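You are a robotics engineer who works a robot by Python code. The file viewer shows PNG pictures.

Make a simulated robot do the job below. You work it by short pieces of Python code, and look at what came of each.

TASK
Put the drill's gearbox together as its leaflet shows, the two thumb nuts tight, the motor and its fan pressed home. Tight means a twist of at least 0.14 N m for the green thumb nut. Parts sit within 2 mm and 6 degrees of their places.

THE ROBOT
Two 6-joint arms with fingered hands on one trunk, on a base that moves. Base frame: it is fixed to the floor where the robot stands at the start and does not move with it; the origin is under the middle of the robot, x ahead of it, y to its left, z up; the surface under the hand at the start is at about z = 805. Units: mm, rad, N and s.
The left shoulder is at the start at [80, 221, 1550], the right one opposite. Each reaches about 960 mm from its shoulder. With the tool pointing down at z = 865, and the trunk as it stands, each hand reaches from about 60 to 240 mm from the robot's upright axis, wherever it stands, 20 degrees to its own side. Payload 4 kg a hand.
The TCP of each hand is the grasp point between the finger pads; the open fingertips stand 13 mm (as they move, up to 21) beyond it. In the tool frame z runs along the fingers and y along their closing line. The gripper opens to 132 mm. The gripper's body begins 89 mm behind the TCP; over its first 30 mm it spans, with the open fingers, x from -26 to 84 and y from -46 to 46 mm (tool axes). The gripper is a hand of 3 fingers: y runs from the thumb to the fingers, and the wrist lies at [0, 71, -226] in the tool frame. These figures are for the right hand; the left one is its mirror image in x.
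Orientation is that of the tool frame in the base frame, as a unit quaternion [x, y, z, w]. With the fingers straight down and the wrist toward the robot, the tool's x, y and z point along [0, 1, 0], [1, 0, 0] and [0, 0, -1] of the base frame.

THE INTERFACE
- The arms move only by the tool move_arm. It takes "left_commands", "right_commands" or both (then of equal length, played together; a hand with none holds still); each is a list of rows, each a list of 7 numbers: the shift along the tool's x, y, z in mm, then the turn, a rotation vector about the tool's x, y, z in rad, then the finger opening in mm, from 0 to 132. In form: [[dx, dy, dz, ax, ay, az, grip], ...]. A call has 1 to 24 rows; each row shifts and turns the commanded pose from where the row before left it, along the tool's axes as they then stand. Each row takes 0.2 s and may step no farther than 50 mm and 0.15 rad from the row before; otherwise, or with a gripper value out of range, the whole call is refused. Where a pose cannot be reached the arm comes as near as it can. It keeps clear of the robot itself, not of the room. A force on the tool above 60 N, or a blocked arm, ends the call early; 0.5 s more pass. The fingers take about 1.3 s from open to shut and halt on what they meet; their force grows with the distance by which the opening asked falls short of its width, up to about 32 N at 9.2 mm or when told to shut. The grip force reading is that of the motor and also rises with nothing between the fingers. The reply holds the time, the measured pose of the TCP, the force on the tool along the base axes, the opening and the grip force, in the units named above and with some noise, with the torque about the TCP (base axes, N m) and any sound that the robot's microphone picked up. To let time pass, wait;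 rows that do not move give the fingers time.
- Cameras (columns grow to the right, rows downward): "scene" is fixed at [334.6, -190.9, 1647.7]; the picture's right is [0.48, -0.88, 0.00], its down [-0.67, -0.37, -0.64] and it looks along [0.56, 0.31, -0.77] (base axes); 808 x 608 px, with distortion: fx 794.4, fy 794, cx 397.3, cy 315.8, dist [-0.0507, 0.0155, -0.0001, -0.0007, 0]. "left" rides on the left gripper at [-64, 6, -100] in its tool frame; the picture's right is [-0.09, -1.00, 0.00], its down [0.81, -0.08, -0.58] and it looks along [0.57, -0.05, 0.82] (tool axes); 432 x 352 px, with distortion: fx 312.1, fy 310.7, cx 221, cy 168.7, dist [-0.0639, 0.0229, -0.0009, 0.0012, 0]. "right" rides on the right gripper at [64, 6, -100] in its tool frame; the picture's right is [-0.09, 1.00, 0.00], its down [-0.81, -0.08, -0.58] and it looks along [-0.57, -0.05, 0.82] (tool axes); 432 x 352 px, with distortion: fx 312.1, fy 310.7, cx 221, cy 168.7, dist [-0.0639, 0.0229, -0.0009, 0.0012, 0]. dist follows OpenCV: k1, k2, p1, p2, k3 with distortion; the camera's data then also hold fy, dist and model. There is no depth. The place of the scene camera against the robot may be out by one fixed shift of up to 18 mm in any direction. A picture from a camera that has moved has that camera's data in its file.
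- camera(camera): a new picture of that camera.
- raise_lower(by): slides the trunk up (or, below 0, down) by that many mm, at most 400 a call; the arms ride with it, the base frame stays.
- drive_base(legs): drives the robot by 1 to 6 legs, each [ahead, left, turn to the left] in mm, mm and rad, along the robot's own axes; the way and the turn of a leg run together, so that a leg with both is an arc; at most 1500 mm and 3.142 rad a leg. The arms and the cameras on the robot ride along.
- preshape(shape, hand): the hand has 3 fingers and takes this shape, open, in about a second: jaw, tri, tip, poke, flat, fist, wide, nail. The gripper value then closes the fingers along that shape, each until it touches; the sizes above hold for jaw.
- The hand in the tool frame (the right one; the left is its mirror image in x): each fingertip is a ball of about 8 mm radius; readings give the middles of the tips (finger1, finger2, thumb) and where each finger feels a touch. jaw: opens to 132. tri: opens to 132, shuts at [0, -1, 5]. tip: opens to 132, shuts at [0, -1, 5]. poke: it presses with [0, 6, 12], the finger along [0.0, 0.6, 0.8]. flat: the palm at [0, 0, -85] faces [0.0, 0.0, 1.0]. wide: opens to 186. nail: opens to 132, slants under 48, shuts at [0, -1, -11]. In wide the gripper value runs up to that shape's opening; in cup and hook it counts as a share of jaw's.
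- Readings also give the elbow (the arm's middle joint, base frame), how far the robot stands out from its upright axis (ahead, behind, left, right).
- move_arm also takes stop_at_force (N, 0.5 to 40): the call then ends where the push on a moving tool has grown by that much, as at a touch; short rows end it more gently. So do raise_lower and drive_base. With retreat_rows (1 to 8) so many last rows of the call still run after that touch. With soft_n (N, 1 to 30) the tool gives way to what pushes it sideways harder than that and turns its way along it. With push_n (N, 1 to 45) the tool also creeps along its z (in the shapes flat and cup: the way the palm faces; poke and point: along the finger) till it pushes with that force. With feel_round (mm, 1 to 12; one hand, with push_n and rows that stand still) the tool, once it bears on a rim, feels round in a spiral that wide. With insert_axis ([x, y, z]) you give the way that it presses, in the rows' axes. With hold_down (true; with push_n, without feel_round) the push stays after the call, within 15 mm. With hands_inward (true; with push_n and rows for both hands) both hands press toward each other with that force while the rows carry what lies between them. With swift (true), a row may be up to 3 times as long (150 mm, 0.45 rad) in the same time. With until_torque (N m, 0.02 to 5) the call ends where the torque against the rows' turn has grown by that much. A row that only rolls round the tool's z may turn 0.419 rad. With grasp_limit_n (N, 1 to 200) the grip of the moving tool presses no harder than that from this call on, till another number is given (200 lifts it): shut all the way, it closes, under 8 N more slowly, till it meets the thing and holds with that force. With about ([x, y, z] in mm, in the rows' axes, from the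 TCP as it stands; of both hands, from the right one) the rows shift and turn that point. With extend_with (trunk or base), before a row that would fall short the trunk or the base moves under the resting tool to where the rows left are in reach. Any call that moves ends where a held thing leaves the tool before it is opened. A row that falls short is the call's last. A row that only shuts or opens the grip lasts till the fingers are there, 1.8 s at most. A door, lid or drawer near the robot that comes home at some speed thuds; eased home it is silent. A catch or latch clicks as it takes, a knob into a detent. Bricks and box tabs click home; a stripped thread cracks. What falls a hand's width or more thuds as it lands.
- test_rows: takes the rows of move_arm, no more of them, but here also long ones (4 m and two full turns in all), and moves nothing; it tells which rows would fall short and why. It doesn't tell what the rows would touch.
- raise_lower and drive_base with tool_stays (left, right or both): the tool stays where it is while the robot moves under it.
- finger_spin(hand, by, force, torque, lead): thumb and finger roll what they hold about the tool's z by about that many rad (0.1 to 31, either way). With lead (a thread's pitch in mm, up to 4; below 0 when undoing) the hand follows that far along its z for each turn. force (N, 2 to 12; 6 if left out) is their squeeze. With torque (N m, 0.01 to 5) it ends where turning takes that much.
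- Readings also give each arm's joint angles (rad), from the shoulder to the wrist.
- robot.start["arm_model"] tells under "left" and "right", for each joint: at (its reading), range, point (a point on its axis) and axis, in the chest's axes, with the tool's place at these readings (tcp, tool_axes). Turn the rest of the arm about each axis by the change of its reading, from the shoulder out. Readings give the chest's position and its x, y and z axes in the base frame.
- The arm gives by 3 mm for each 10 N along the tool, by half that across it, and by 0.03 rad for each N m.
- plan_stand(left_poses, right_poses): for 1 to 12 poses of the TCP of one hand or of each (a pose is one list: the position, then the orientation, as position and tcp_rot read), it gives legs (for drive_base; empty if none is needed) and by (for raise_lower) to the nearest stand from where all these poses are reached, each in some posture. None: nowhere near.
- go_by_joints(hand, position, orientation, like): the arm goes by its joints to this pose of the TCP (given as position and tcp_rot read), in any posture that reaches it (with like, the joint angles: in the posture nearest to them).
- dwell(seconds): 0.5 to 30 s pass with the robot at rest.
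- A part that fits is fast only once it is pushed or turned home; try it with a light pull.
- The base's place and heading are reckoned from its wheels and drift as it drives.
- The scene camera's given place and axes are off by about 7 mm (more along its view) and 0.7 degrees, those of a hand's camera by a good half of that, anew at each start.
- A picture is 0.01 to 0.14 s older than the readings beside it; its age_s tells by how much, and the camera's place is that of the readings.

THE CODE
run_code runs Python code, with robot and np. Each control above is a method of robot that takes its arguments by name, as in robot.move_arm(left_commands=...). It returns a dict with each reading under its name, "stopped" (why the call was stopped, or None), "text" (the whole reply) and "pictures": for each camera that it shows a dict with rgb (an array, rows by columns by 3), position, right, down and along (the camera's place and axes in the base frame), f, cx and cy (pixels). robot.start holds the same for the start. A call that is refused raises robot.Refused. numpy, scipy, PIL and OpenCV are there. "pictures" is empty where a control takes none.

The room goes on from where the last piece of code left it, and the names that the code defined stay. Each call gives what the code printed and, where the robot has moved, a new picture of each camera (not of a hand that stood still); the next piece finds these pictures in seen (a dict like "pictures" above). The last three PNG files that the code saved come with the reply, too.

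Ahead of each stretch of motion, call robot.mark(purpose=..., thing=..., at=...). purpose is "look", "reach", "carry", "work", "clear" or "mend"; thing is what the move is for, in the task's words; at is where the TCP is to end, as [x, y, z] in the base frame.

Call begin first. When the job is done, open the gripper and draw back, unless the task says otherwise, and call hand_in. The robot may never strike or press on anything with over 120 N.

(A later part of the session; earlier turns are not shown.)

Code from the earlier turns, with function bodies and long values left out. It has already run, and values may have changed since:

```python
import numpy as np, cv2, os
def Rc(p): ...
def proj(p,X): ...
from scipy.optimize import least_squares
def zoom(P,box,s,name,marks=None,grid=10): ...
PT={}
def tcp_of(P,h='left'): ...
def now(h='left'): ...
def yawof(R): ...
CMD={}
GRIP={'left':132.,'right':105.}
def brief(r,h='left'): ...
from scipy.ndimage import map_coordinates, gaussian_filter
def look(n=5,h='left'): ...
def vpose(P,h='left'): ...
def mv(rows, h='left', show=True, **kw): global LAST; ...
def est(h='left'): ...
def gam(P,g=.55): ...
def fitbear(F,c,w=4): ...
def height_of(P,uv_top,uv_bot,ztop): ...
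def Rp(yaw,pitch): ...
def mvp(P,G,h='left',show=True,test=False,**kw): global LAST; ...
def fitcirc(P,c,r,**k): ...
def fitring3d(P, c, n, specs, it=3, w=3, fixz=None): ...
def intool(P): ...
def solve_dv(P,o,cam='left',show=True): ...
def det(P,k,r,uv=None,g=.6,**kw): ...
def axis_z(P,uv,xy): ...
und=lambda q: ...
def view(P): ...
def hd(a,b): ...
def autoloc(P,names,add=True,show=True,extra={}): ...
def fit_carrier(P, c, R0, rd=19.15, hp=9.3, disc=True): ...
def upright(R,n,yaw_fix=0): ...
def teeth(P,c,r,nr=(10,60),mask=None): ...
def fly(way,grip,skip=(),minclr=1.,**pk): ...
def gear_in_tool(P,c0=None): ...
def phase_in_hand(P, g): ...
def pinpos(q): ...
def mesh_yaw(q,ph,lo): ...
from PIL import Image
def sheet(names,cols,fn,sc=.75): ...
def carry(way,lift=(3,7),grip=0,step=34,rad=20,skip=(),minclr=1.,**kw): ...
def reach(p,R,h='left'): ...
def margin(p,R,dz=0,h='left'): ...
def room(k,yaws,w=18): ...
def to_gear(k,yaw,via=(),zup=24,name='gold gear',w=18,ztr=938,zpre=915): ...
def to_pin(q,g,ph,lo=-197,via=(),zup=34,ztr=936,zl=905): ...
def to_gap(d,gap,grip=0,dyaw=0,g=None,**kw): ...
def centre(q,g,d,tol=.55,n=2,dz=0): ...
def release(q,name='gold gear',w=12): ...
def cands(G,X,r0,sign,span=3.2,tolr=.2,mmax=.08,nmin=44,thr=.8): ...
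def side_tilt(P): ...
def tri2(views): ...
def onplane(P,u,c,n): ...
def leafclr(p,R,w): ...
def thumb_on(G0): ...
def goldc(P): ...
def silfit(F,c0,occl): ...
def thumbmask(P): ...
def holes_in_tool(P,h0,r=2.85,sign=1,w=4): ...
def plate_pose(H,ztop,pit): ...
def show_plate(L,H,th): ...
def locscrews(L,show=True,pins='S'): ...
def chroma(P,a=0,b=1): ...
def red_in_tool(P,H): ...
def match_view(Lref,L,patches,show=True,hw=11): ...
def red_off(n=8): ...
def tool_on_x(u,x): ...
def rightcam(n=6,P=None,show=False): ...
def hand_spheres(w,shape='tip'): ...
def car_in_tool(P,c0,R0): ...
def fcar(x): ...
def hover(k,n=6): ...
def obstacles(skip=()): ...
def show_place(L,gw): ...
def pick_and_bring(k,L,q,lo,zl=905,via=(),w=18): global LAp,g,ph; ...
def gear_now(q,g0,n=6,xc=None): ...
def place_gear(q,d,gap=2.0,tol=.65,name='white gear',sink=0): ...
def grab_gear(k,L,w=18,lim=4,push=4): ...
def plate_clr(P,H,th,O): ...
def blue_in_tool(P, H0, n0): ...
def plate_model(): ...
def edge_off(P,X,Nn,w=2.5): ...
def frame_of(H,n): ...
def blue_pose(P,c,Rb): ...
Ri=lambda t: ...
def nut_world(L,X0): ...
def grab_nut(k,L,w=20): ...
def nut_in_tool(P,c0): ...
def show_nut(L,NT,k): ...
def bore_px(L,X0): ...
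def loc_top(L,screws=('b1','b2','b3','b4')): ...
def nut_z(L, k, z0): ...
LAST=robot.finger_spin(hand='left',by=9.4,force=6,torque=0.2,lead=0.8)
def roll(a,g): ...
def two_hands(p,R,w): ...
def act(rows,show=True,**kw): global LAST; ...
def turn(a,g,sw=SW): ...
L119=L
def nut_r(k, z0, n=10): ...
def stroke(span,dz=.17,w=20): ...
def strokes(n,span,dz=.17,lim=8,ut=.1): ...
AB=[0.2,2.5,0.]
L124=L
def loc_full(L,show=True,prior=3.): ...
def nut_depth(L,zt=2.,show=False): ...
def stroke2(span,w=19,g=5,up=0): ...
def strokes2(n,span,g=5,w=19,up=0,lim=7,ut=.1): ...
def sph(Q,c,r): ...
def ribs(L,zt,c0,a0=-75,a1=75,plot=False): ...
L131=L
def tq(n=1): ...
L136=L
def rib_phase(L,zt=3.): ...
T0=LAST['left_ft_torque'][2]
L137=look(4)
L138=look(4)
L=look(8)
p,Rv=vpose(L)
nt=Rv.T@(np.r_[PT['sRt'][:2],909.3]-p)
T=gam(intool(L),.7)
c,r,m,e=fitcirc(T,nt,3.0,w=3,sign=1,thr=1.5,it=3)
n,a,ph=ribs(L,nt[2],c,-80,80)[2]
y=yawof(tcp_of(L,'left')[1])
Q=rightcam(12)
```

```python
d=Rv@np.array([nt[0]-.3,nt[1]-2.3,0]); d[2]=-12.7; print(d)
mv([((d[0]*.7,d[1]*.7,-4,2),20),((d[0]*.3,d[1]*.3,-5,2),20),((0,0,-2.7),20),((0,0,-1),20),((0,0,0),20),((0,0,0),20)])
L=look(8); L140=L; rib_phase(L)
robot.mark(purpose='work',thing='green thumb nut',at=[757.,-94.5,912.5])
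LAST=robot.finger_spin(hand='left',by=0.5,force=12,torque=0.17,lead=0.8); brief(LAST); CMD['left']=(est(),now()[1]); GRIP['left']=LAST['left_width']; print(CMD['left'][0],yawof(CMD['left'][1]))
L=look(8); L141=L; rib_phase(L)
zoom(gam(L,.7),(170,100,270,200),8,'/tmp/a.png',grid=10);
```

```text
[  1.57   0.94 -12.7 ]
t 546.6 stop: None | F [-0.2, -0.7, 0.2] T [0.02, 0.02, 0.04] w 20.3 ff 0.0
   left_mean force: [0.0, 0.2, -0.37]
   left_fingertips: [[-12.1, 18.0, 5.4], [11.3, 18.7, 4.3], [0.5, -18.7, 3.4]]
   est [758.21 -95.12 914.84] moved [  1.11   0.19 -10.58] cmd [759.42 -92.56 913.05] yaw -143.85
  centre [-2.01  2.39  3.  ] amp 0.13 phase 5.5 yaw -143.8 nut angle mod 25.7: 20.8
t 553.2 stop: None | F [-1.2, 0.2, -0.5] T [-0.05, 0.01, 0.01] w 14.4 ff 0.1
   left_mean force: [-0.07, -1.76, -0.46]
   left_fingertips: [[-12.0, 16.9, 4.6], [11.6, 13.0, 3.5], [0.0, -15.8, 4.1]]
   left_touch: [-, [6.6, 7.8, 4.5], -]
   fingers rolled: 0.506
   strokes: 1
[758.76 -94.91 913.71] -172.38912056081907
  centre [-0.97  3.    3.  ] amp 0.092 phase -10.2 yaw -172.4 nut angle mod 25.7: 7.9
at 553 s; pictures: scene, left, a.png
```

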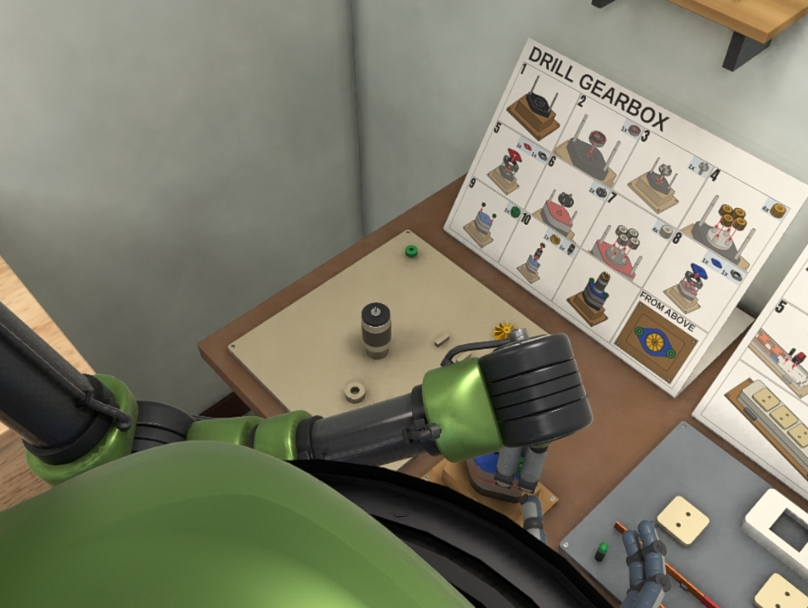

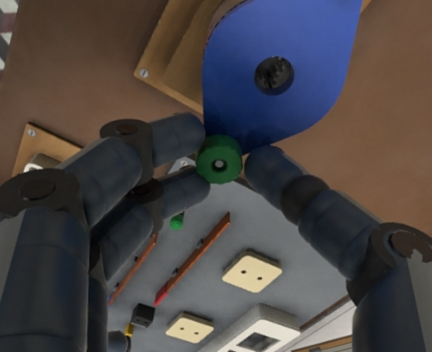

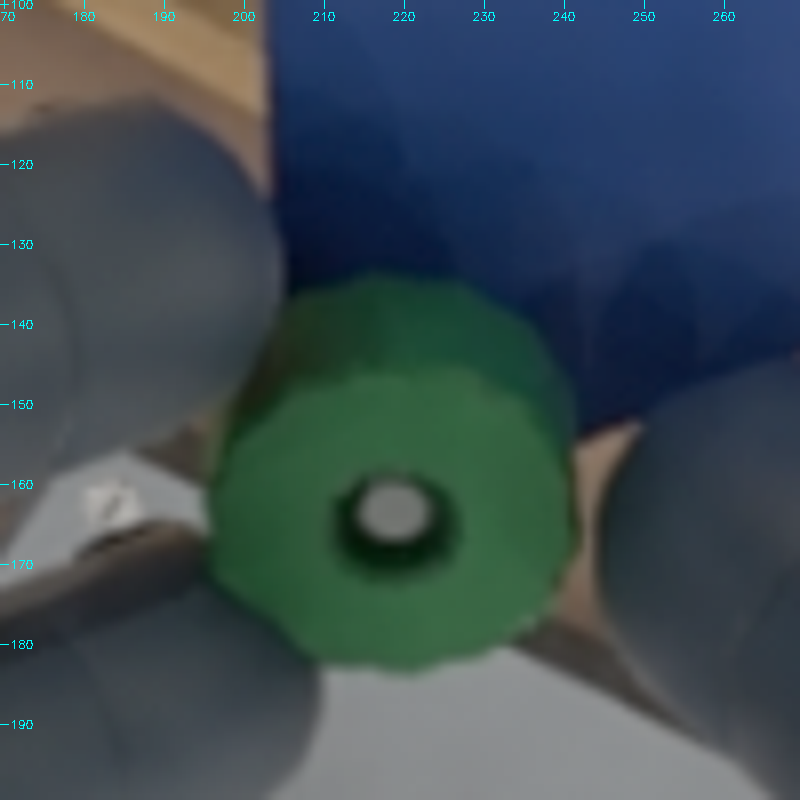

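```python
def centre_row(L,k,ztop,zt=3.0,w=20,gain=.8):
    loc_top_q(L); p,Rv=vpose(L); nt=Rv.T@(np.r_[PT[k][:2],ztop]-p); e=(nt-[.2,2.4,zt])*gain; print('  nut in tool',np.round(nt,2)); return [e[0],e[1],e[2],0,0,0,w]
def loc_top_q(L): return loc_full(L)
def tight_stroke(ang=36,lim=15,target=.19,rate=6):
    act([roll(0,0),roll(0,0)],grasp_limit_n=lim,show=False); T0=LAST['left_ft_torque'][2]
    print('  closed: T0',T0,'w',LAST['left_width'],'ff',LAST['left_finger_force'],LAST['left_fingertips'],'z %.1f'%CMD['left'][0][2])
    n=int(round(ang/rate)); act([roll(ang/n,0) for i in range(n)],about=AB,until_torque=float(np.clip(target-T0*.6,.12,.24)))
    return LAST['stopped']
row=centre_row(L141,'sRt',909.3); act([row,roll(0,20)],show=False)
st=tight_stroke()
act([roll(0,20),roll(0,20)],show=False); L=look(8); L142=L; rib_phase(L)
```

```text
nut in tool [0.99 2.51 3.79]
  closed: T0 -0.02 w 9.7 ff 10.7 [[-11.2, 12.6, 4.7], [11.9, 12.9, 4.9], [0.2, -11.3, 2.9]] z 912.4
t 557.4 stop: None | F [-2.8, -4.2, -0.4] T [-0.01, 0.0, 0.14] w 8.4 ff 15.1
   left_fingertips: [[-11.6, 13.9, 5.6], [11.8, 9.1, 3.8], [0.2, -11.3, 2.9]]
   left_touch: [[-8.0, 9.9, 5.8], [7.1, 8.2, 3.9], [0.5, -3.7, 2.8]]
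   est [758.09 -98.25 912.63] yaw -208.2 tilt [-0.1   0.36]
  centre [-1.39  4.53  3.  ] amp 0.095 phase 6.3 yaw -208.3 nut angle mod 25.7: 8.9
at 560 s; pictures: scene, left
```

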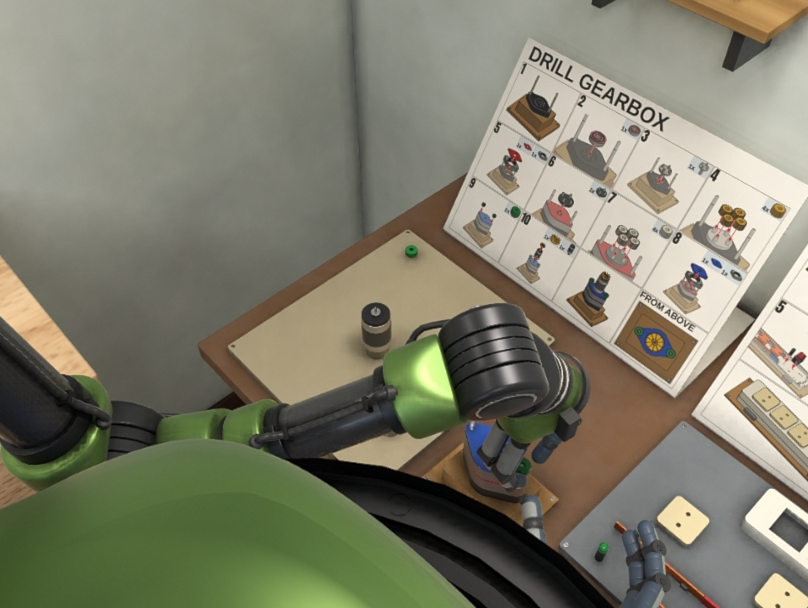

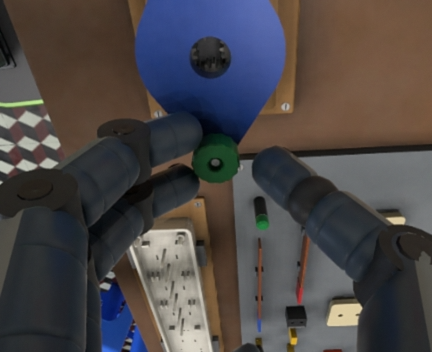

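```python
def phase_closed(L,c,zt=3.):
    T=intool(L); g=T['rgb'].astype(float); gr=gaussian_filter(g[...,1]-(g[...,0]+g[...,2])/2,.5); rs=np.arange(7.3,10.2,.05); rows=[]; y=[]
    secs=[(np.arange(-42,-4,1.5),zt),(np.arange(66,114,1.5),zt),(np.arange(185,235,1.5),zt+9)]
    for j,(A,z) in enumerate(secs):
        for a in np.radians(A):
            uv=proj(T,np.c_[c[0]+rs*np.cos(a),c[1]+rs*np.sin(a),np.full(len(rs),z)]); v=map_coordinates(gr,[uv[:,1],uv[:,0]],order=3); lo,hi=v[-6:].mean(),v[:6].mean()
            if hi-lo>10:
                r=rs[0]+.05*np.clip((v-lo)/(hi-lo),0,1).sum(); e=np.zeros(8); e[2*j]=1; e[2*j+1]=a-np.radians(A.mean()); e[6:]=np.cos(14*a),np.sin(14*a); rows.append(e); y.append(r)
    s=least_squares(lambda q:np.array(rows)@q-np.array(y),np.r_[8.6,0,8.6,0,8.6,0,0,0],loss='soft_l1',f_scale=.08); q=s.x
    ph=np.degrees(np.arctan2(q[7],q[6]))/14; yw=yawof(tcp_of(L,'left')[1]); return round(float(np.hypot(q[6],q[7])),3),round(float((ph-yw)%(360/14)),1),len(y)
def bore_c(L,zt=3.):
    T=gam(intool(L),.7); best=None
    for dx in (-1.5,0,1.5):
        for dy in (1,2.5,4):
            c,r,m,e=fitcirc(T,np.array([dx,dy,zt]),3.0,w=3,sign=1,thr=1.5,it=3); sc=m+abs(r-3)*.3+(48-len(e))*.004
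            if best is None or sc<best[0]: best=(sc,c)
    return best[1]
for n in ('L130','L131','L132','L133','L134','L135','L136','L141','L142'):
    P=globals()[n]; print(n,np.round(bore_c(P),1),phase_closed(P,bore_c(P)))
```

```text
L130 [-1.5  2.   3. ] (0.118, 5.4, 92)
L131 [-0.2  2.2  3. ] (0.091, 4.9, 92)
L132 [-0.  3.  3.] (0.082, 4.8, 90)
L133 [-1.3  2.4  3. ] (0.05, 3.5, 84)
L134 [-1.3  2.8  3. ] (0.085, 17.8, 79)
L135 [-1.9  3.7  3. ] (0.086, 24.5, 51)
L136 [0.3 1.9 3. ] (0.091, 21.4, 92)
L141 [-1.  3.  3.] (0.073, 8.9, 92)
L142 [-1.4  4.5  3. ] (0.068, 12.0, 92)
at 560 s; pictures: none, as the robot has not moved
```

```python
row=centre_row(L142,'sRt',909.3,gain=.6)
act([row]+turn(-58,20)+[roll(0,20),roll(0,20)],about=AB,grasp_limit_n=200)
L=look(8); L143=L; rib_phase(L); row=centre_row(L,'sRt',909.3)
if np.linalg.norm(row[:3])>1.2: act([row,roll(0,20)])
LAST=robot.finger_spin(hand='left',by=1.5,force=12,torque=0.18,lead=0.8); brief(LAST); CMD['left']=(est(),now()[1]); GRIP['left']=LAST['left_width']; print(CMD['left'][0],yawof(CMD['left'][1]))
L=look(8); L144=L; rib_phase(L); print(phase_closed(L,bore_c(L)))
zoom(gam(L,.7),(170,100,270,200),8,'/tmp/a.png',grid=10);
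```

```text
nut in tool [0.36 3.63 4.7 ]
t 561.9 stop: None | F [-1.0, -0.4, 1.0] T [0.02, 0.02, -0.01] w 19.0 ff 0.1
   left_mean force: [-0.2, 0.53, -0.01]
   left_fingertips: [[-12.1, 18.0, 6.6], [11.9, 17.6, 4.9], [1.1, -19.1, 4.4]]
   est [757.44 -93.72 913.24] yaw -150.4 tilt [0.09 0.09]
  centre [0.01 3.49 3.  ] amp 0.12 phase -11.3 yaw -150.4 nut angle mod 25.7: 10.5
  nut in tool [1.4  3.31 3.1 ]
t 562.5 stop: None | F [0.3, 0.3, -0.2] T [-0.01, 0.01, 0.02] w 19.0 ff 0.1
   left_fingertips: [[-12.1, 18.0, 6.6], [11.9, 17.6, 4.9], [1.1, -19.1, 4.4]]
   est [759.   -94.36 912.42] yaw -150.4 tilt [-0.05  0.25]
t 576.5 stop: None | F [0.4, -2.3, -0.1] T [0.03, -0.02, 0.03] w 11.5 ff 0.2
   left_mean force: [0.75, -1.98, -0.41]
   left_fingertips: [[-13.1, 16.1, 6.4], [12.2, 4.3, 3.1], [0.8, -16.0, 3.7]]
   left_touch: [-, [5.1, 3.4, 3.0], -]
   fingers rolled: 1.501
   strokes: 2
[755.55 -99.04 913.2 ] -195.97309583129788
  centre [-3.53  1.57  3.  ] amp 0.037 phase -2.2 yaw -196.0 nut angle mod 25.7: 13.8
(0.068, 15.3, 92)
at 577 s; pictures: scene, left, a.png
```

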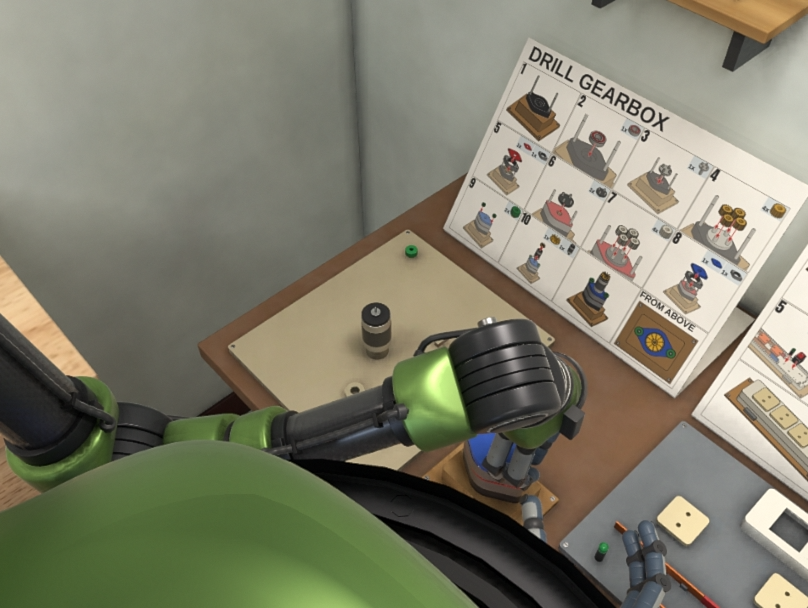

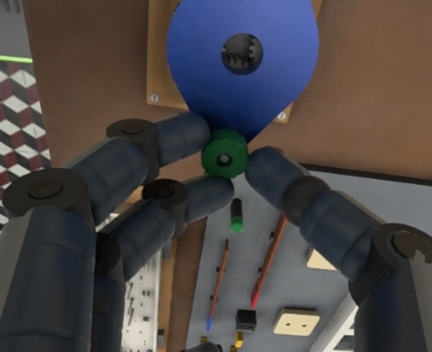

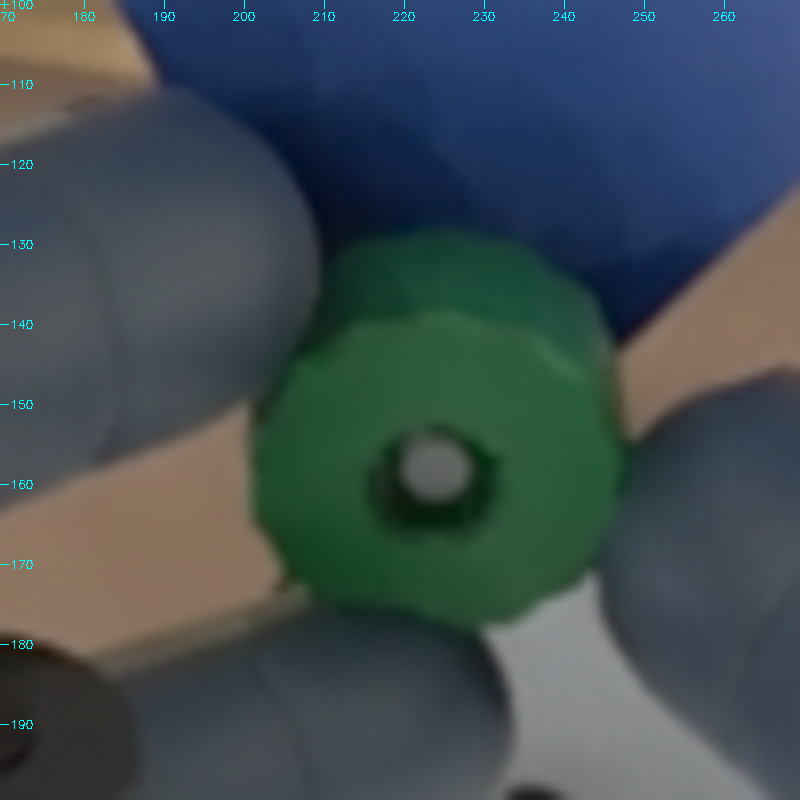

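```python
loc_full(L144); p,Rv=vpose(L144); nt=Rv.T@(np.r_[PT['sRt'][:2],909.3]-p); print(nt, bore_c(L144))
AB2=[-3.5,2.0,0.]
act([roll(0,22)]+turn(-52,22)+[roll(0,22),roll(0,22)],about=[-3.0,1.6,0],grasp_limit_n=200)
L=look(8); L145=L; loc_full(L); p,Rv=vpose(L); nt=Rv.T@(np.r_[PT['sRt'][:2],909.3]-p); print('nut in tool',nt)
def bore_near(L,c0):
    T=gam(intool(L),.7); best=None
    for dx in (-1.5,0,1.5):
        for dy in (-1.5,0,1.5):
            c,r,m,e=fitcirc(T,np.array(c0)+[dx,dy,0],3.0,w=3,sign=1,thr=1.5,it=3); sc=m+abs(r-3)*.3+(48-len(e))*.004
            if best is None or sc<best[0]: best=(sc,c)
    return best[1]
def nut_angle(L,c0):
    c=bore_near(L,c0); n,a,ph=ribs(L,c[2],c,-80,80)[2]; y=yawof(tcp_of(L,'left')[1]); print('  bore',np.round(c,2),'amp',a,'nut angle mod 25.7: %.1f'%((ph-y)%(360/14)),phase_closed(L,c,c[2]))
nut_angle(L,nt)
```

```text
[-1.69  0.48  3.81] [-3.53  1.57  3.  ]
t 578.4 stop: None | F [-0.7, -0.2, -0.2] T [0.02, -0.05, 0.02] w 24.4 ff 0.0
   left_mean force: [-0.11, 0.37, -0.12]
   left_fingertips: [[-11.7, 18.8, 5.1], [12.2, 19.3, 5.1], [0.7, -20.7, 4.3]]
   est [757.41 -96.24 912.47] yaw -144.0 tilt [0.04 0.11]
nut in tool [-0.99  1.21  3.03]
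  bore [-2.36  1.18  3.03] amp 0.121 nut angle mod 25.7: 11.5 (0.089, 12.1, 92)
at 578 s; pictures: scene, left
```

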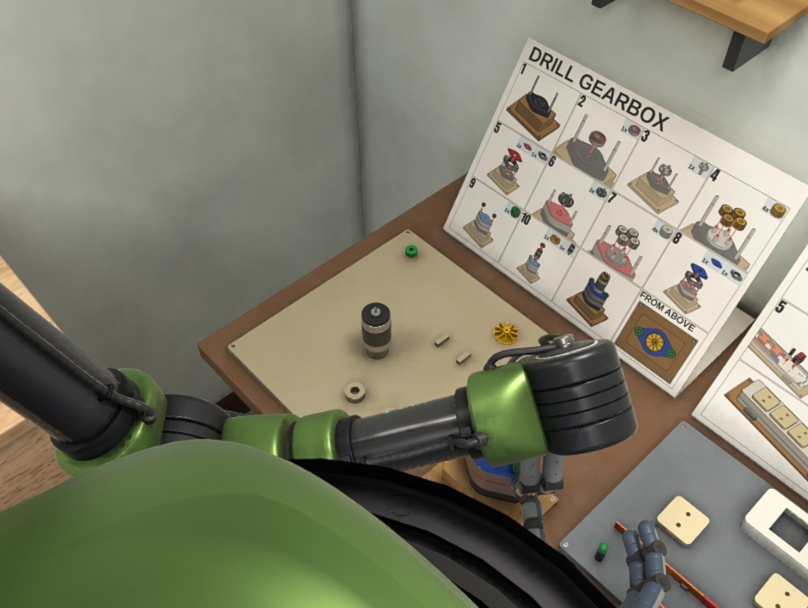

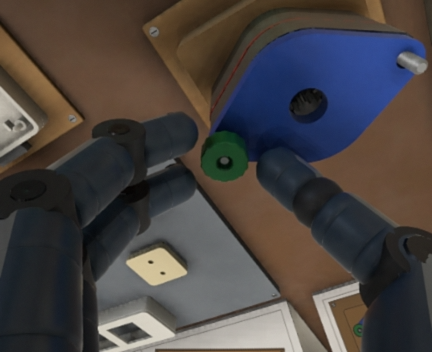

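```python
def outline_c(L,c0):
    T=intool(L); g=T['rgb'].astype(float); gr=gaussian_filter(g[...,1]-(g[...,0]+g[...,2])/2,.5); c=np.array(c0,float)
    for it in range(3):
        A=np.radians(np.arange(-100,101,3)); rs=np.arange(6.6,11,.05); M=[];y=[]
        for a in A:
            uv=proj(T,np.c_[c[0]+rs*np.cos(a),c[1]+rs*np.sin(a),np.full(len(rs),c[2])]); v=map_coordinates(gr,[uv[:,1],uv[:,0]],order=3); lo,hi=v[-6:].mean(),v[:6].mean()
            if hi-lo>12: M.append([np.cos(a),np.sin(a)]); y.append(rs[0]+.05*np.clip((v-lo)/(hi-lo),0,1).sum()-8.7)
        c[:2]+=least_squares(lambda q:np.array(M)@q-y,[0,0.],loss='soft_l1',f_scale=.15).x
    return c
for n in ('L119','L124','L131','L136','L143','L145'): print(n,outline_c(globals()[n],[0,2,3.]))
c=outline_c(L145,[-1,1.2,3.]); AB2=[-4.,1.5,0.]
act([[c[0]-AB2[0],c[1]-AB2[1],0,0,0,0,19],roll(0,19),roll(0,0),[0,0,1.2,0,0,0,0],[0,0,.8,0,0,0,0],roll(0,0),roll(0,0)],grasp_limit_n=22)
L146=look(5); zoom(gam(L146,.7),(170,100,270,200),8,'/tmp/a.png',grid=10);
```

```text
L119 [0.49 1.56 3.  ]
L124 [1.3  1.16 3.  ]
L131 [-0.07  2.23  3.  ]
L136 [0.63 1.75 3.  ]
L143 [0.31 3.65 3.  ]
L145 [-2.13  1.2   3.  ]
t 580.3 stop: None | F [3.6, 1.9, 2.2] T [0.0, 0.03, -0.01] w 14.3 ff 21.9
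   left_mean force: [3.45, 2.42, 1.83]
   left_fingertips: [[-12.1, 15.3, 3.8], [11.1, -0.4, -1.0], [0.1, -11.4, 1.4]]
   left_touch: [[-9.0, 10.7, 3.8], -, [-0.9, -5.0, 1.2]]
   est [760.69 -97.02 911.43] yaw -144.2 tilt [-0.02  0.14]
at 580 s; pictures: scene, left, a.png
```

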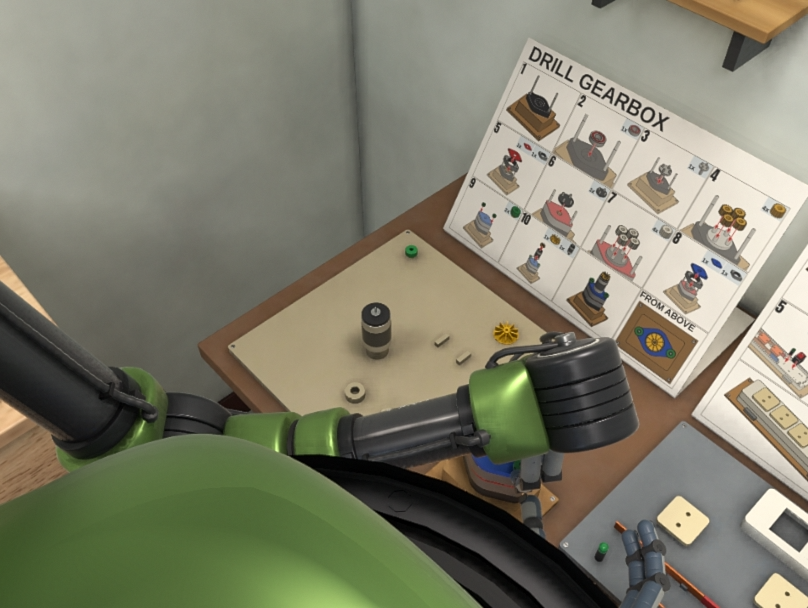

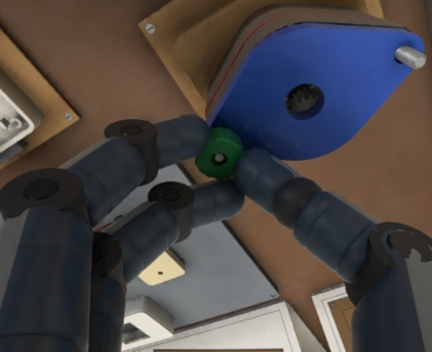

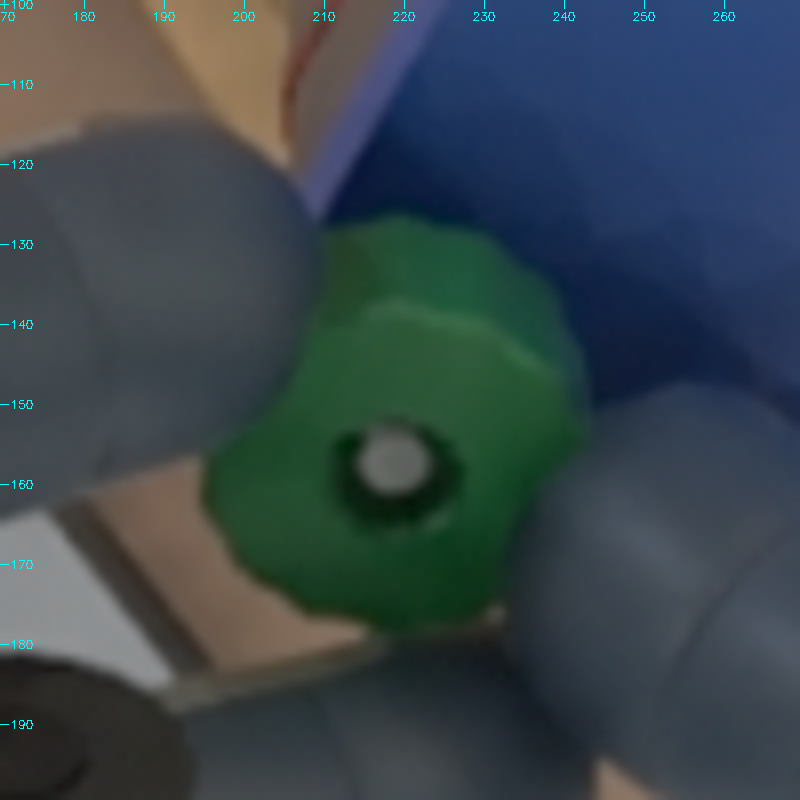

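```python
c=bore_near(L146,[-4.5,3,2.]); print(c); AB2=[-4.6,3.0,0.]
def nut_torque(ab):
    R=CMD['left'][1]; r=R@np.array(ab)/1000; T=np.array(LAST['left_ft_torque'])-np.cross(r,LAST['left_contact_force']); print('   twist about the nut %.3f'%T[2]); return T[2]
act([roll(a,0) for a in (4,6,6,6,6,5)],about=AB2,until_torque=.2); nut_torque(AB2)
L147=look(5); zoom(gam(L147,.7),(170,100,270,200),8,'/tmp/a.png',grid=10); c=bore_near(L147,c); print(c,phase_closed(L147,c,c[2]))
```

```text
[-4.44  3.39  2.  ]
t 582.4 stop: None | F [3.9, 4.2, 2.2] T [0.04, 0.03, 0.05] w 12.1 ff 22.4
   left_fingertips: [[-12.2, 14.9, 4.2], [12.1, -2.6, -0.8], [0.6, -10.8, 1.5]]
   left_touch: [[-8.1, 10.5, 5.5], [5.7, 1.1, 2.8], [0.2, -4.8, 1.9]]
   est [759.27 -98.19 911.7 ] yaw -176.7 tilt [-0.25  0.5 ]
   twist about the nut 0.081
[-2.99  4.14  2.  ] (0.082, 16.1, 77)
at 582 s; pictures: scene, left, a.png
```

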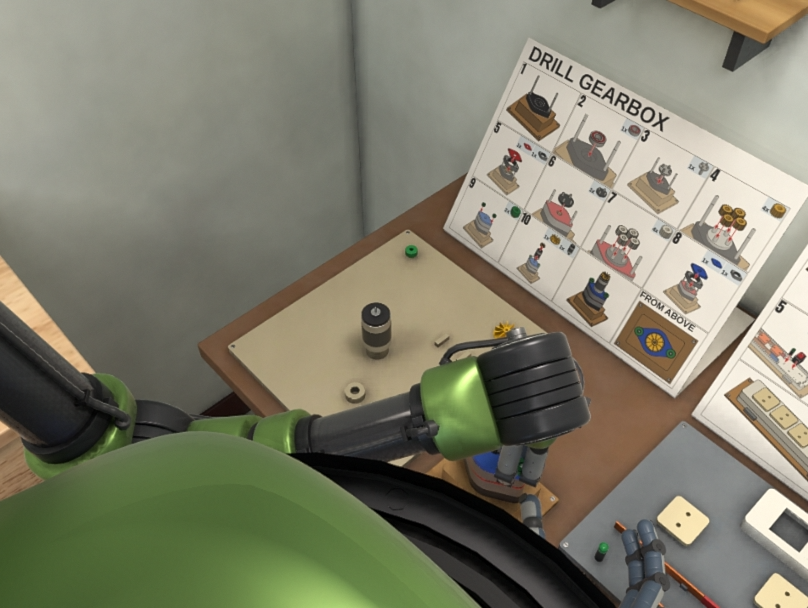

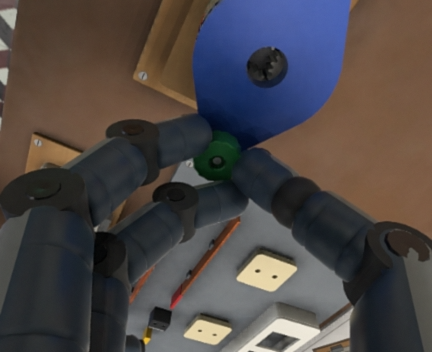

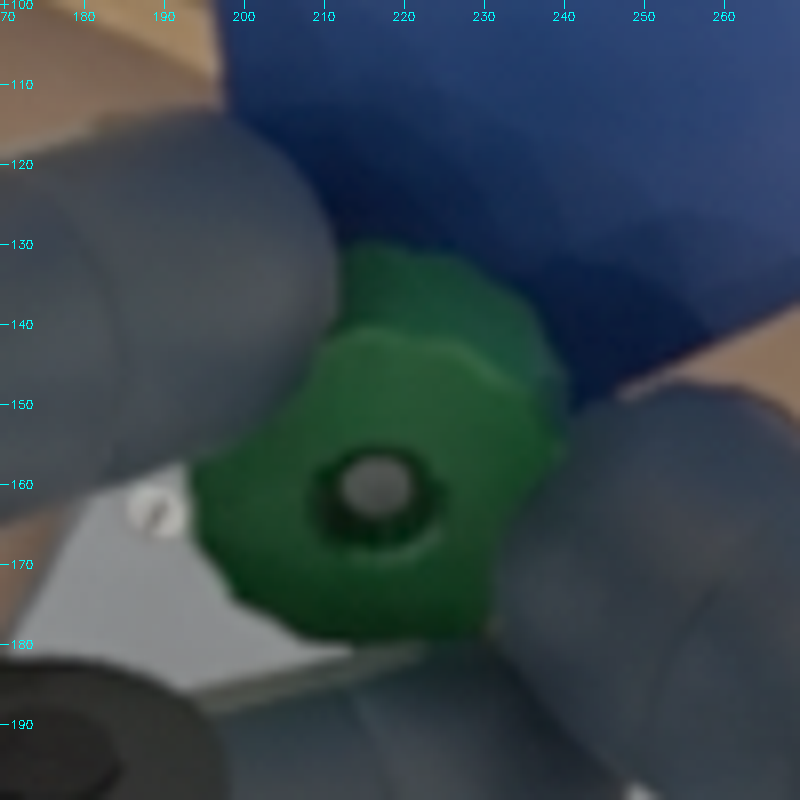

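```python
Ls=[L147]; AB2=[-3.8,3.3,0.]
for i in range(3):
    act([roll(5.5,0),roll(5.5,0)],about=AB2,until_torque=.12); t=nut_torque(AB2)
    P=look(6); Ls.append(P); c=bore_near(P,c); print('   ',np.round(c,1),phase_closed(P,c,c[2]))
    if LAST['stopped'] or t>.17: break
def rect(P,c,s=22,h=12):
    T=intool(P); a=np.arange(-h,h,1/s); yy,xx=np.meshgrid(-a,a); uv=proj(T,np.c_[c[0]+xx.ravel(),c[1]+yy.ravel(),np.full(xx.size,c[2])])
    g=gam(P,.65)['rgb'].astype(float); im=np.stack([map_coordinates(g[...,k],[uv[:,1],uv[:,0]],order=3) for k in range(3)],1).reshape(*xx.shape,3)
    im=np.ascontiguousarray(np.clip(im,0,255).astype(np.uint8)); yw=yawof(tcp_of(P,'left')[1])
    for j in range(14):
        an=np.radians(12+yw+j*360/14); cv2.circle(im,(int((h-10*np.sin(an))*s),int((h+10*np.cos(an))*s)),2,(255,0,255),-1)
    return im
Image.fromarray(np.hstack([rect(P,bore_near(P,[-3.5,3.3,2.]),s=14) for P in [L146]+Ls])).save('/tmp/a.png')
```

```text
t 583.3 stop: None | F [3.5, 4.4, 1.2] T [0.02, -0.01, 0.05] w 12.0 ff 22.7
   left_fingertips: [[-12.2, 14.9, 4.2], [11.9, -2.4, -2.0], [0.6, -10.8, 1.5]]
   left_touch: [[-8.8, 10.1, 5.8], -, [-2.3, -5.6, 1.8]]
   est [758.05 -99.5  911.87] yaw -187.9 tilt [-0.03  0.41]
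   twist about the nut 0.077
    [-3.4  3.9  2. ] (0.126, 18.4, 69)
t 584.2 stop: None | F [4.8, 3.5, 3.0] T [0.02, 0.0, 0.01] w 8.6 ff 22.3
   left_fingertips: [[-12.2, 11.9, 4.0], [12.0, -3.4, -1.2], [0.8, -9.3, 1.5]]
   left_touch: [[-8.8, 10.2, 4.0], [6.2, -1.4, 2.0], [-0.8, -4.7, 2.2]]
   est [757.66 -99.85 911.5 ] yaw -198.9 tilt [0.2  0.23]
   twist about the nut 0.039
    [-3.   4.2  2. ] (0.12, 19.7, 49)
t 585.2 stop: None | F [8.1, 4.4, 2.6] T [0.01, -0.03, 0.09] w 6.5 ff 22.2
   left_fingertips: [[-12.2, 11.9, 4.0], [11.3, -4.5, -0.6], [0.8, -9.3, 1.5]]
   left_touch: [[-8.5, 8.6, 3.8], [6.0, -3.4, 3.8], [0.1, -4.8, 3.2]]
   est [ 757.01 -100.02  912.13] yaw -209.8 tilt [0.13 0.38]
   twist about the nut 0.134
    [-2.5  4.1  2. ] (0.082, 20.2, 50)
at 585 s; pictures: scene, left, a.png
```

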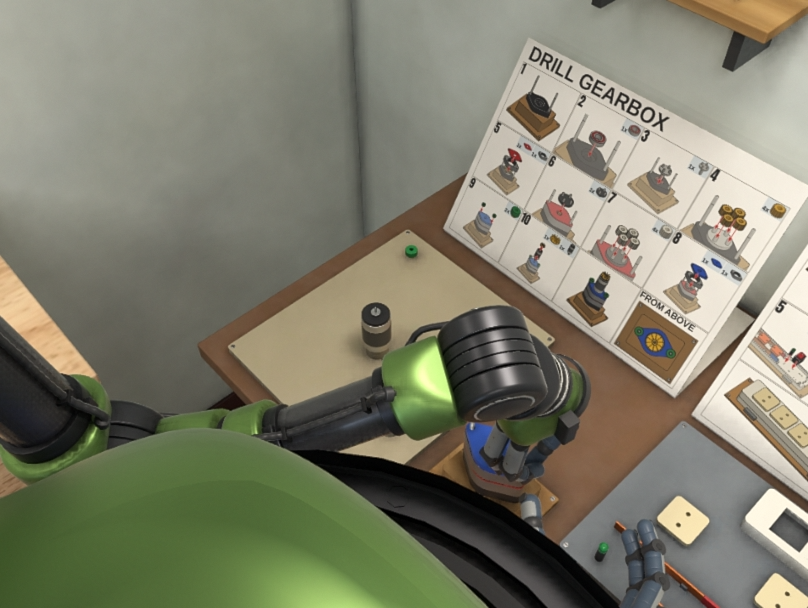

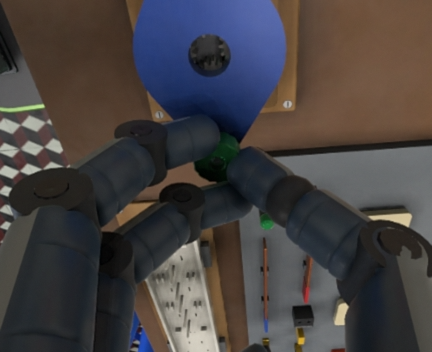

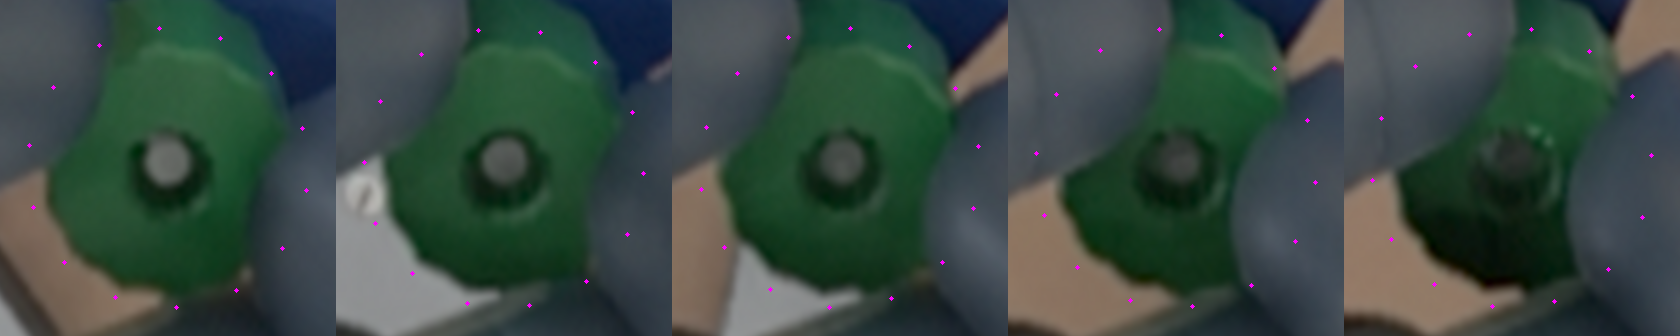

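```python
act([[0,0,-.5,0,0,0,20],[1.5,0,0,0,0,0,25],roll(0,25)]+turn(-44,25)+[roll(0,25),roll(0,25)],about=[-5,2.5,0],grasp_limit_n=200)
L=look(8); L148=L; loc_full(L); p,Rv=vpose(L); nt=Rv.T@(np.r_[PT['sRt'][:2],909.3]-p); c=outline_c(L,nt); print('nut in tool',nt,c)
n,a,ph=ribs(L,c[2],c,-80,80)[2]; print('nut angle %.1f'%((ph-yawof(tcp_of(L,'left')[1]))%(360/14)),a)
zoom(gam(L,.7),(170,100,270,200),8,'/tmp/a.png',grid=10);
```

```text
t 589.5 stop: None | F [-1.0, -0.5, 0.7] T [0.0, -0.03, 0.0] w 26.4 ff 0.0
   left_mean force: [0.02, 0.19, 0.15]
   left_fingertips: [[-11.8, 20.3, 4.6], [11.4, 20.0, 4.5], [0.5, -22.1, 4.1]]
   est [ 757.84 -101.3   911.87] yaw -166.2 tilt [0.01 0.25]
nut in tool [-4.63  0.99  2.25] [-5.69  1.35  2.25]
nut angle 18.1 0.119
at 590 s; pictures: scene, left, a.png
```

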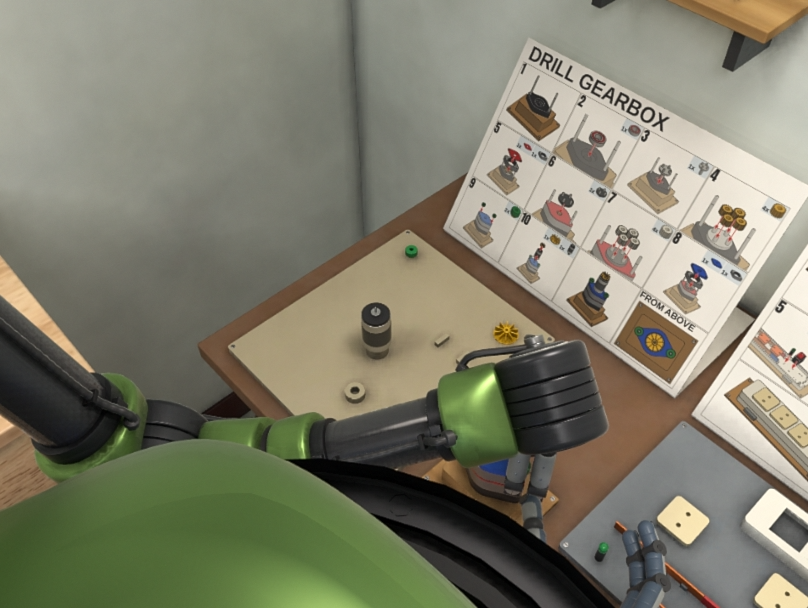

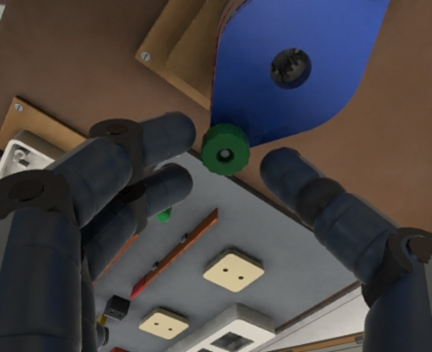

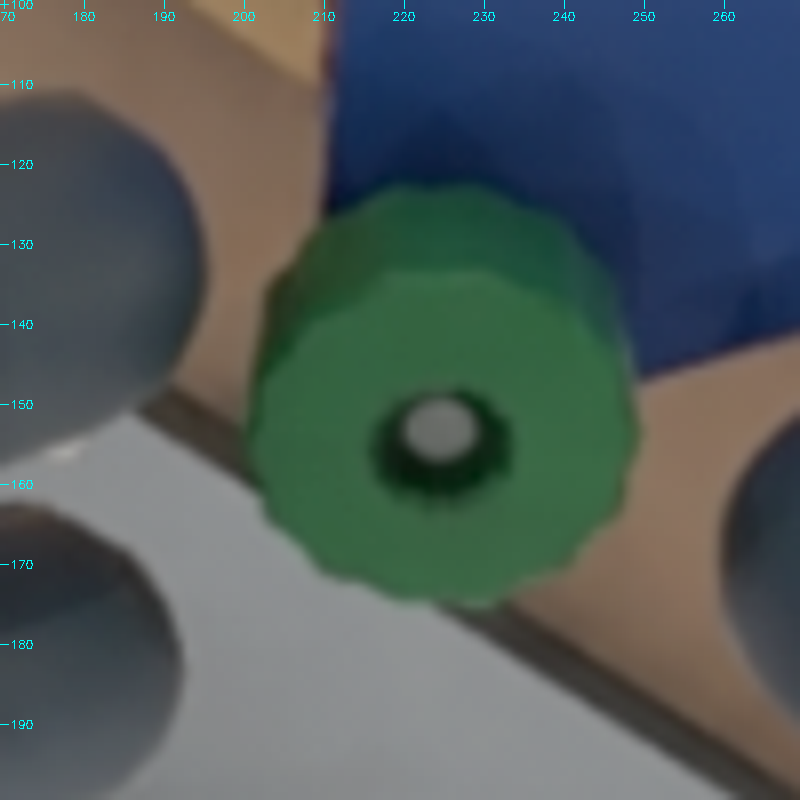

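```python
act([[.8,0,2,0,0,0,22],roll(0,22),roll(0,0),[0,0,1.2,0,0,0,0],roll(0,0),roll(0,0)],grasp_limit_n=30)
L149=look(5); zoom(gam(L149,.7),(170,100,270,200),8,'/tmp/a.png',grid=10); c=bore_near(L149,[-5.5,1.5,0.]); print(c); nut_torque([c[0],c[1],0])
Q=rightcam(12); zoom(gam(Q,.8),(165,140,245,205),11,'/tmp/b.png',grid=10);
```

```text
t 591.8 stop: None | F [5.6, -2.5, -0.2] T [-0.01, 0.05, -0.07] w 7.9 ff 30.3
   left_mean force: [5.88, -3.68, -0.32]
   left_fingertips: [[-12.2, 16.0, 3.8], [12.4, -4.3, -0.9], [0.3, -9.0, 1.6]]
   left_touch: [[-10.7, 11.0, 3.8], -, [-1.6, -4.9, 2.4]]
   est [ 760.24 -104.05  907.88] yaw -166.4 tilt [0.1  0.17]
[-8.6   2.03  0.  ]
   twist about the nut -0.036
at 592 s; pictures: scene, left, a.png, b.png
```

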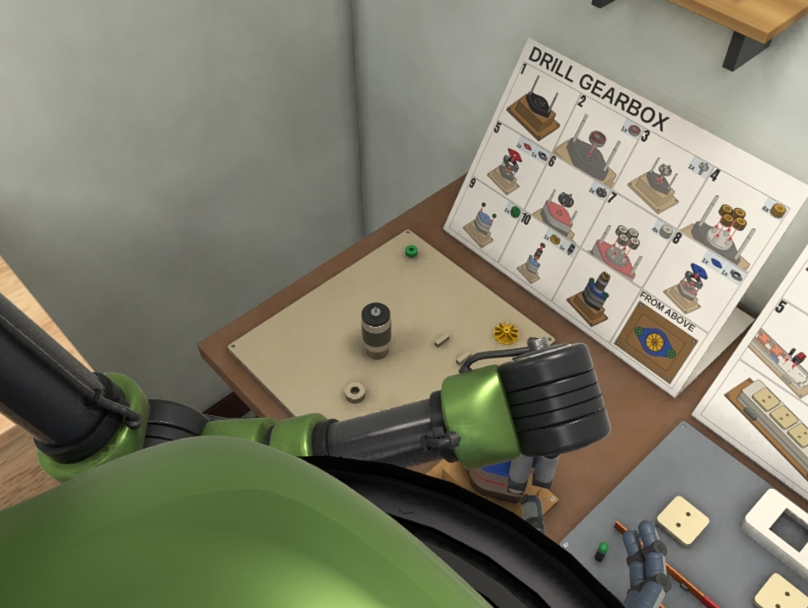

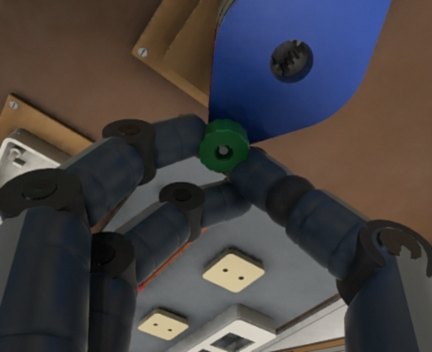

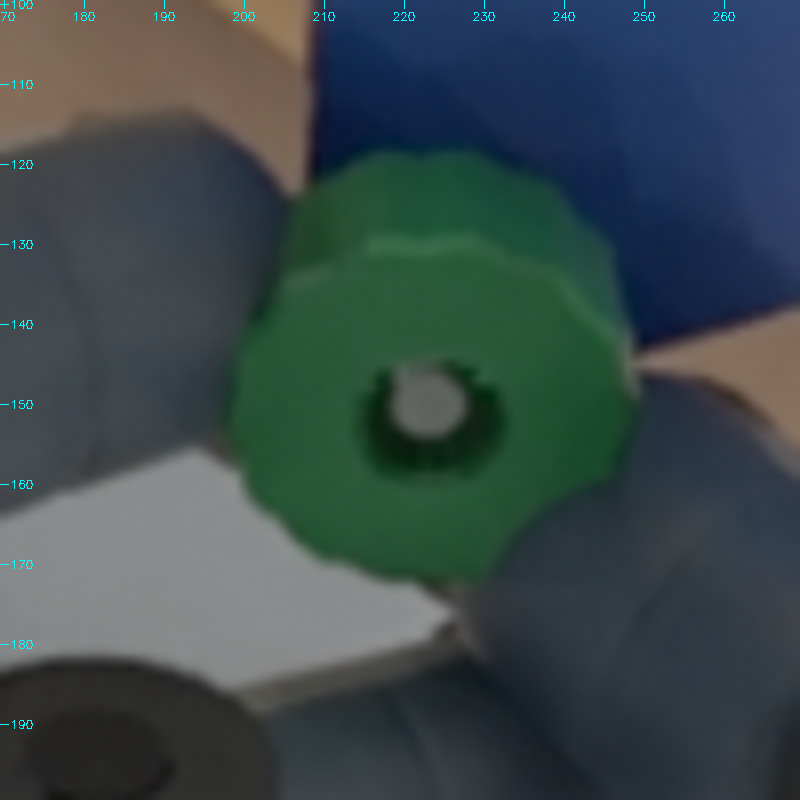

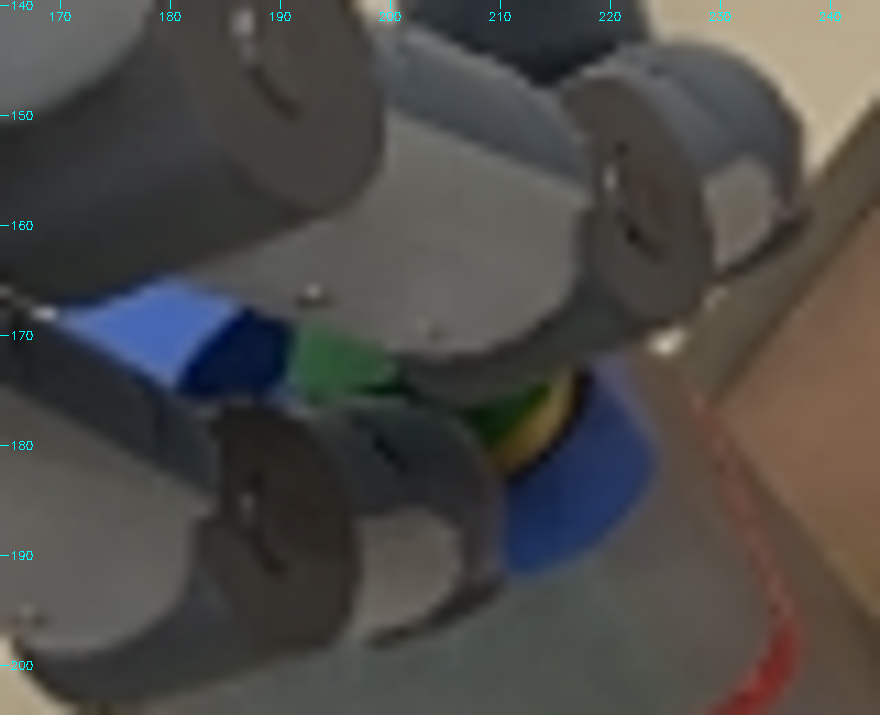

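```python
AB2=[-7.5,2.,0.]
act([[-1,0,0,0,0,np.radians(5),0],[-.8,0,0,0,0,np.radians(7.5),0],roll(8,0),roll(8,0),roll(6.5,0)],about=AB2,until_torque=.25)
L150=look(5); c=bore_near(L150,[-7,2,-1.]); print(c,phase_closed(L150,c,c[2])); nut_torque([c[0],c[1],0])
zoom(gam(L150,.7),(170,100,270,200),8,'/tmp/a.png',grid=10);
```

```text
t 593.4 stop: None | F [-10.0, -13.3, 0.1] T [-0.11, 0.03, 0.11] w 3.3 ff 30.3
   left_fingertips: [[-11.6, 10.0, 3.0], [11.9, -4.5, -1.3], [0.2, 2.2, -2.2]]
   left_touch: [[-13.2, 7.9, 3.1], -, -]
   est [ 748.53 -107.35  908.87] yaw -201.0 tilt [-0.15 -0.18]
[-7.77  4.01 -1.  ] (0.577, 7.0, 3)
   twist about the nut 0.010
at 593 s; pictures: scene, left, a.png
```

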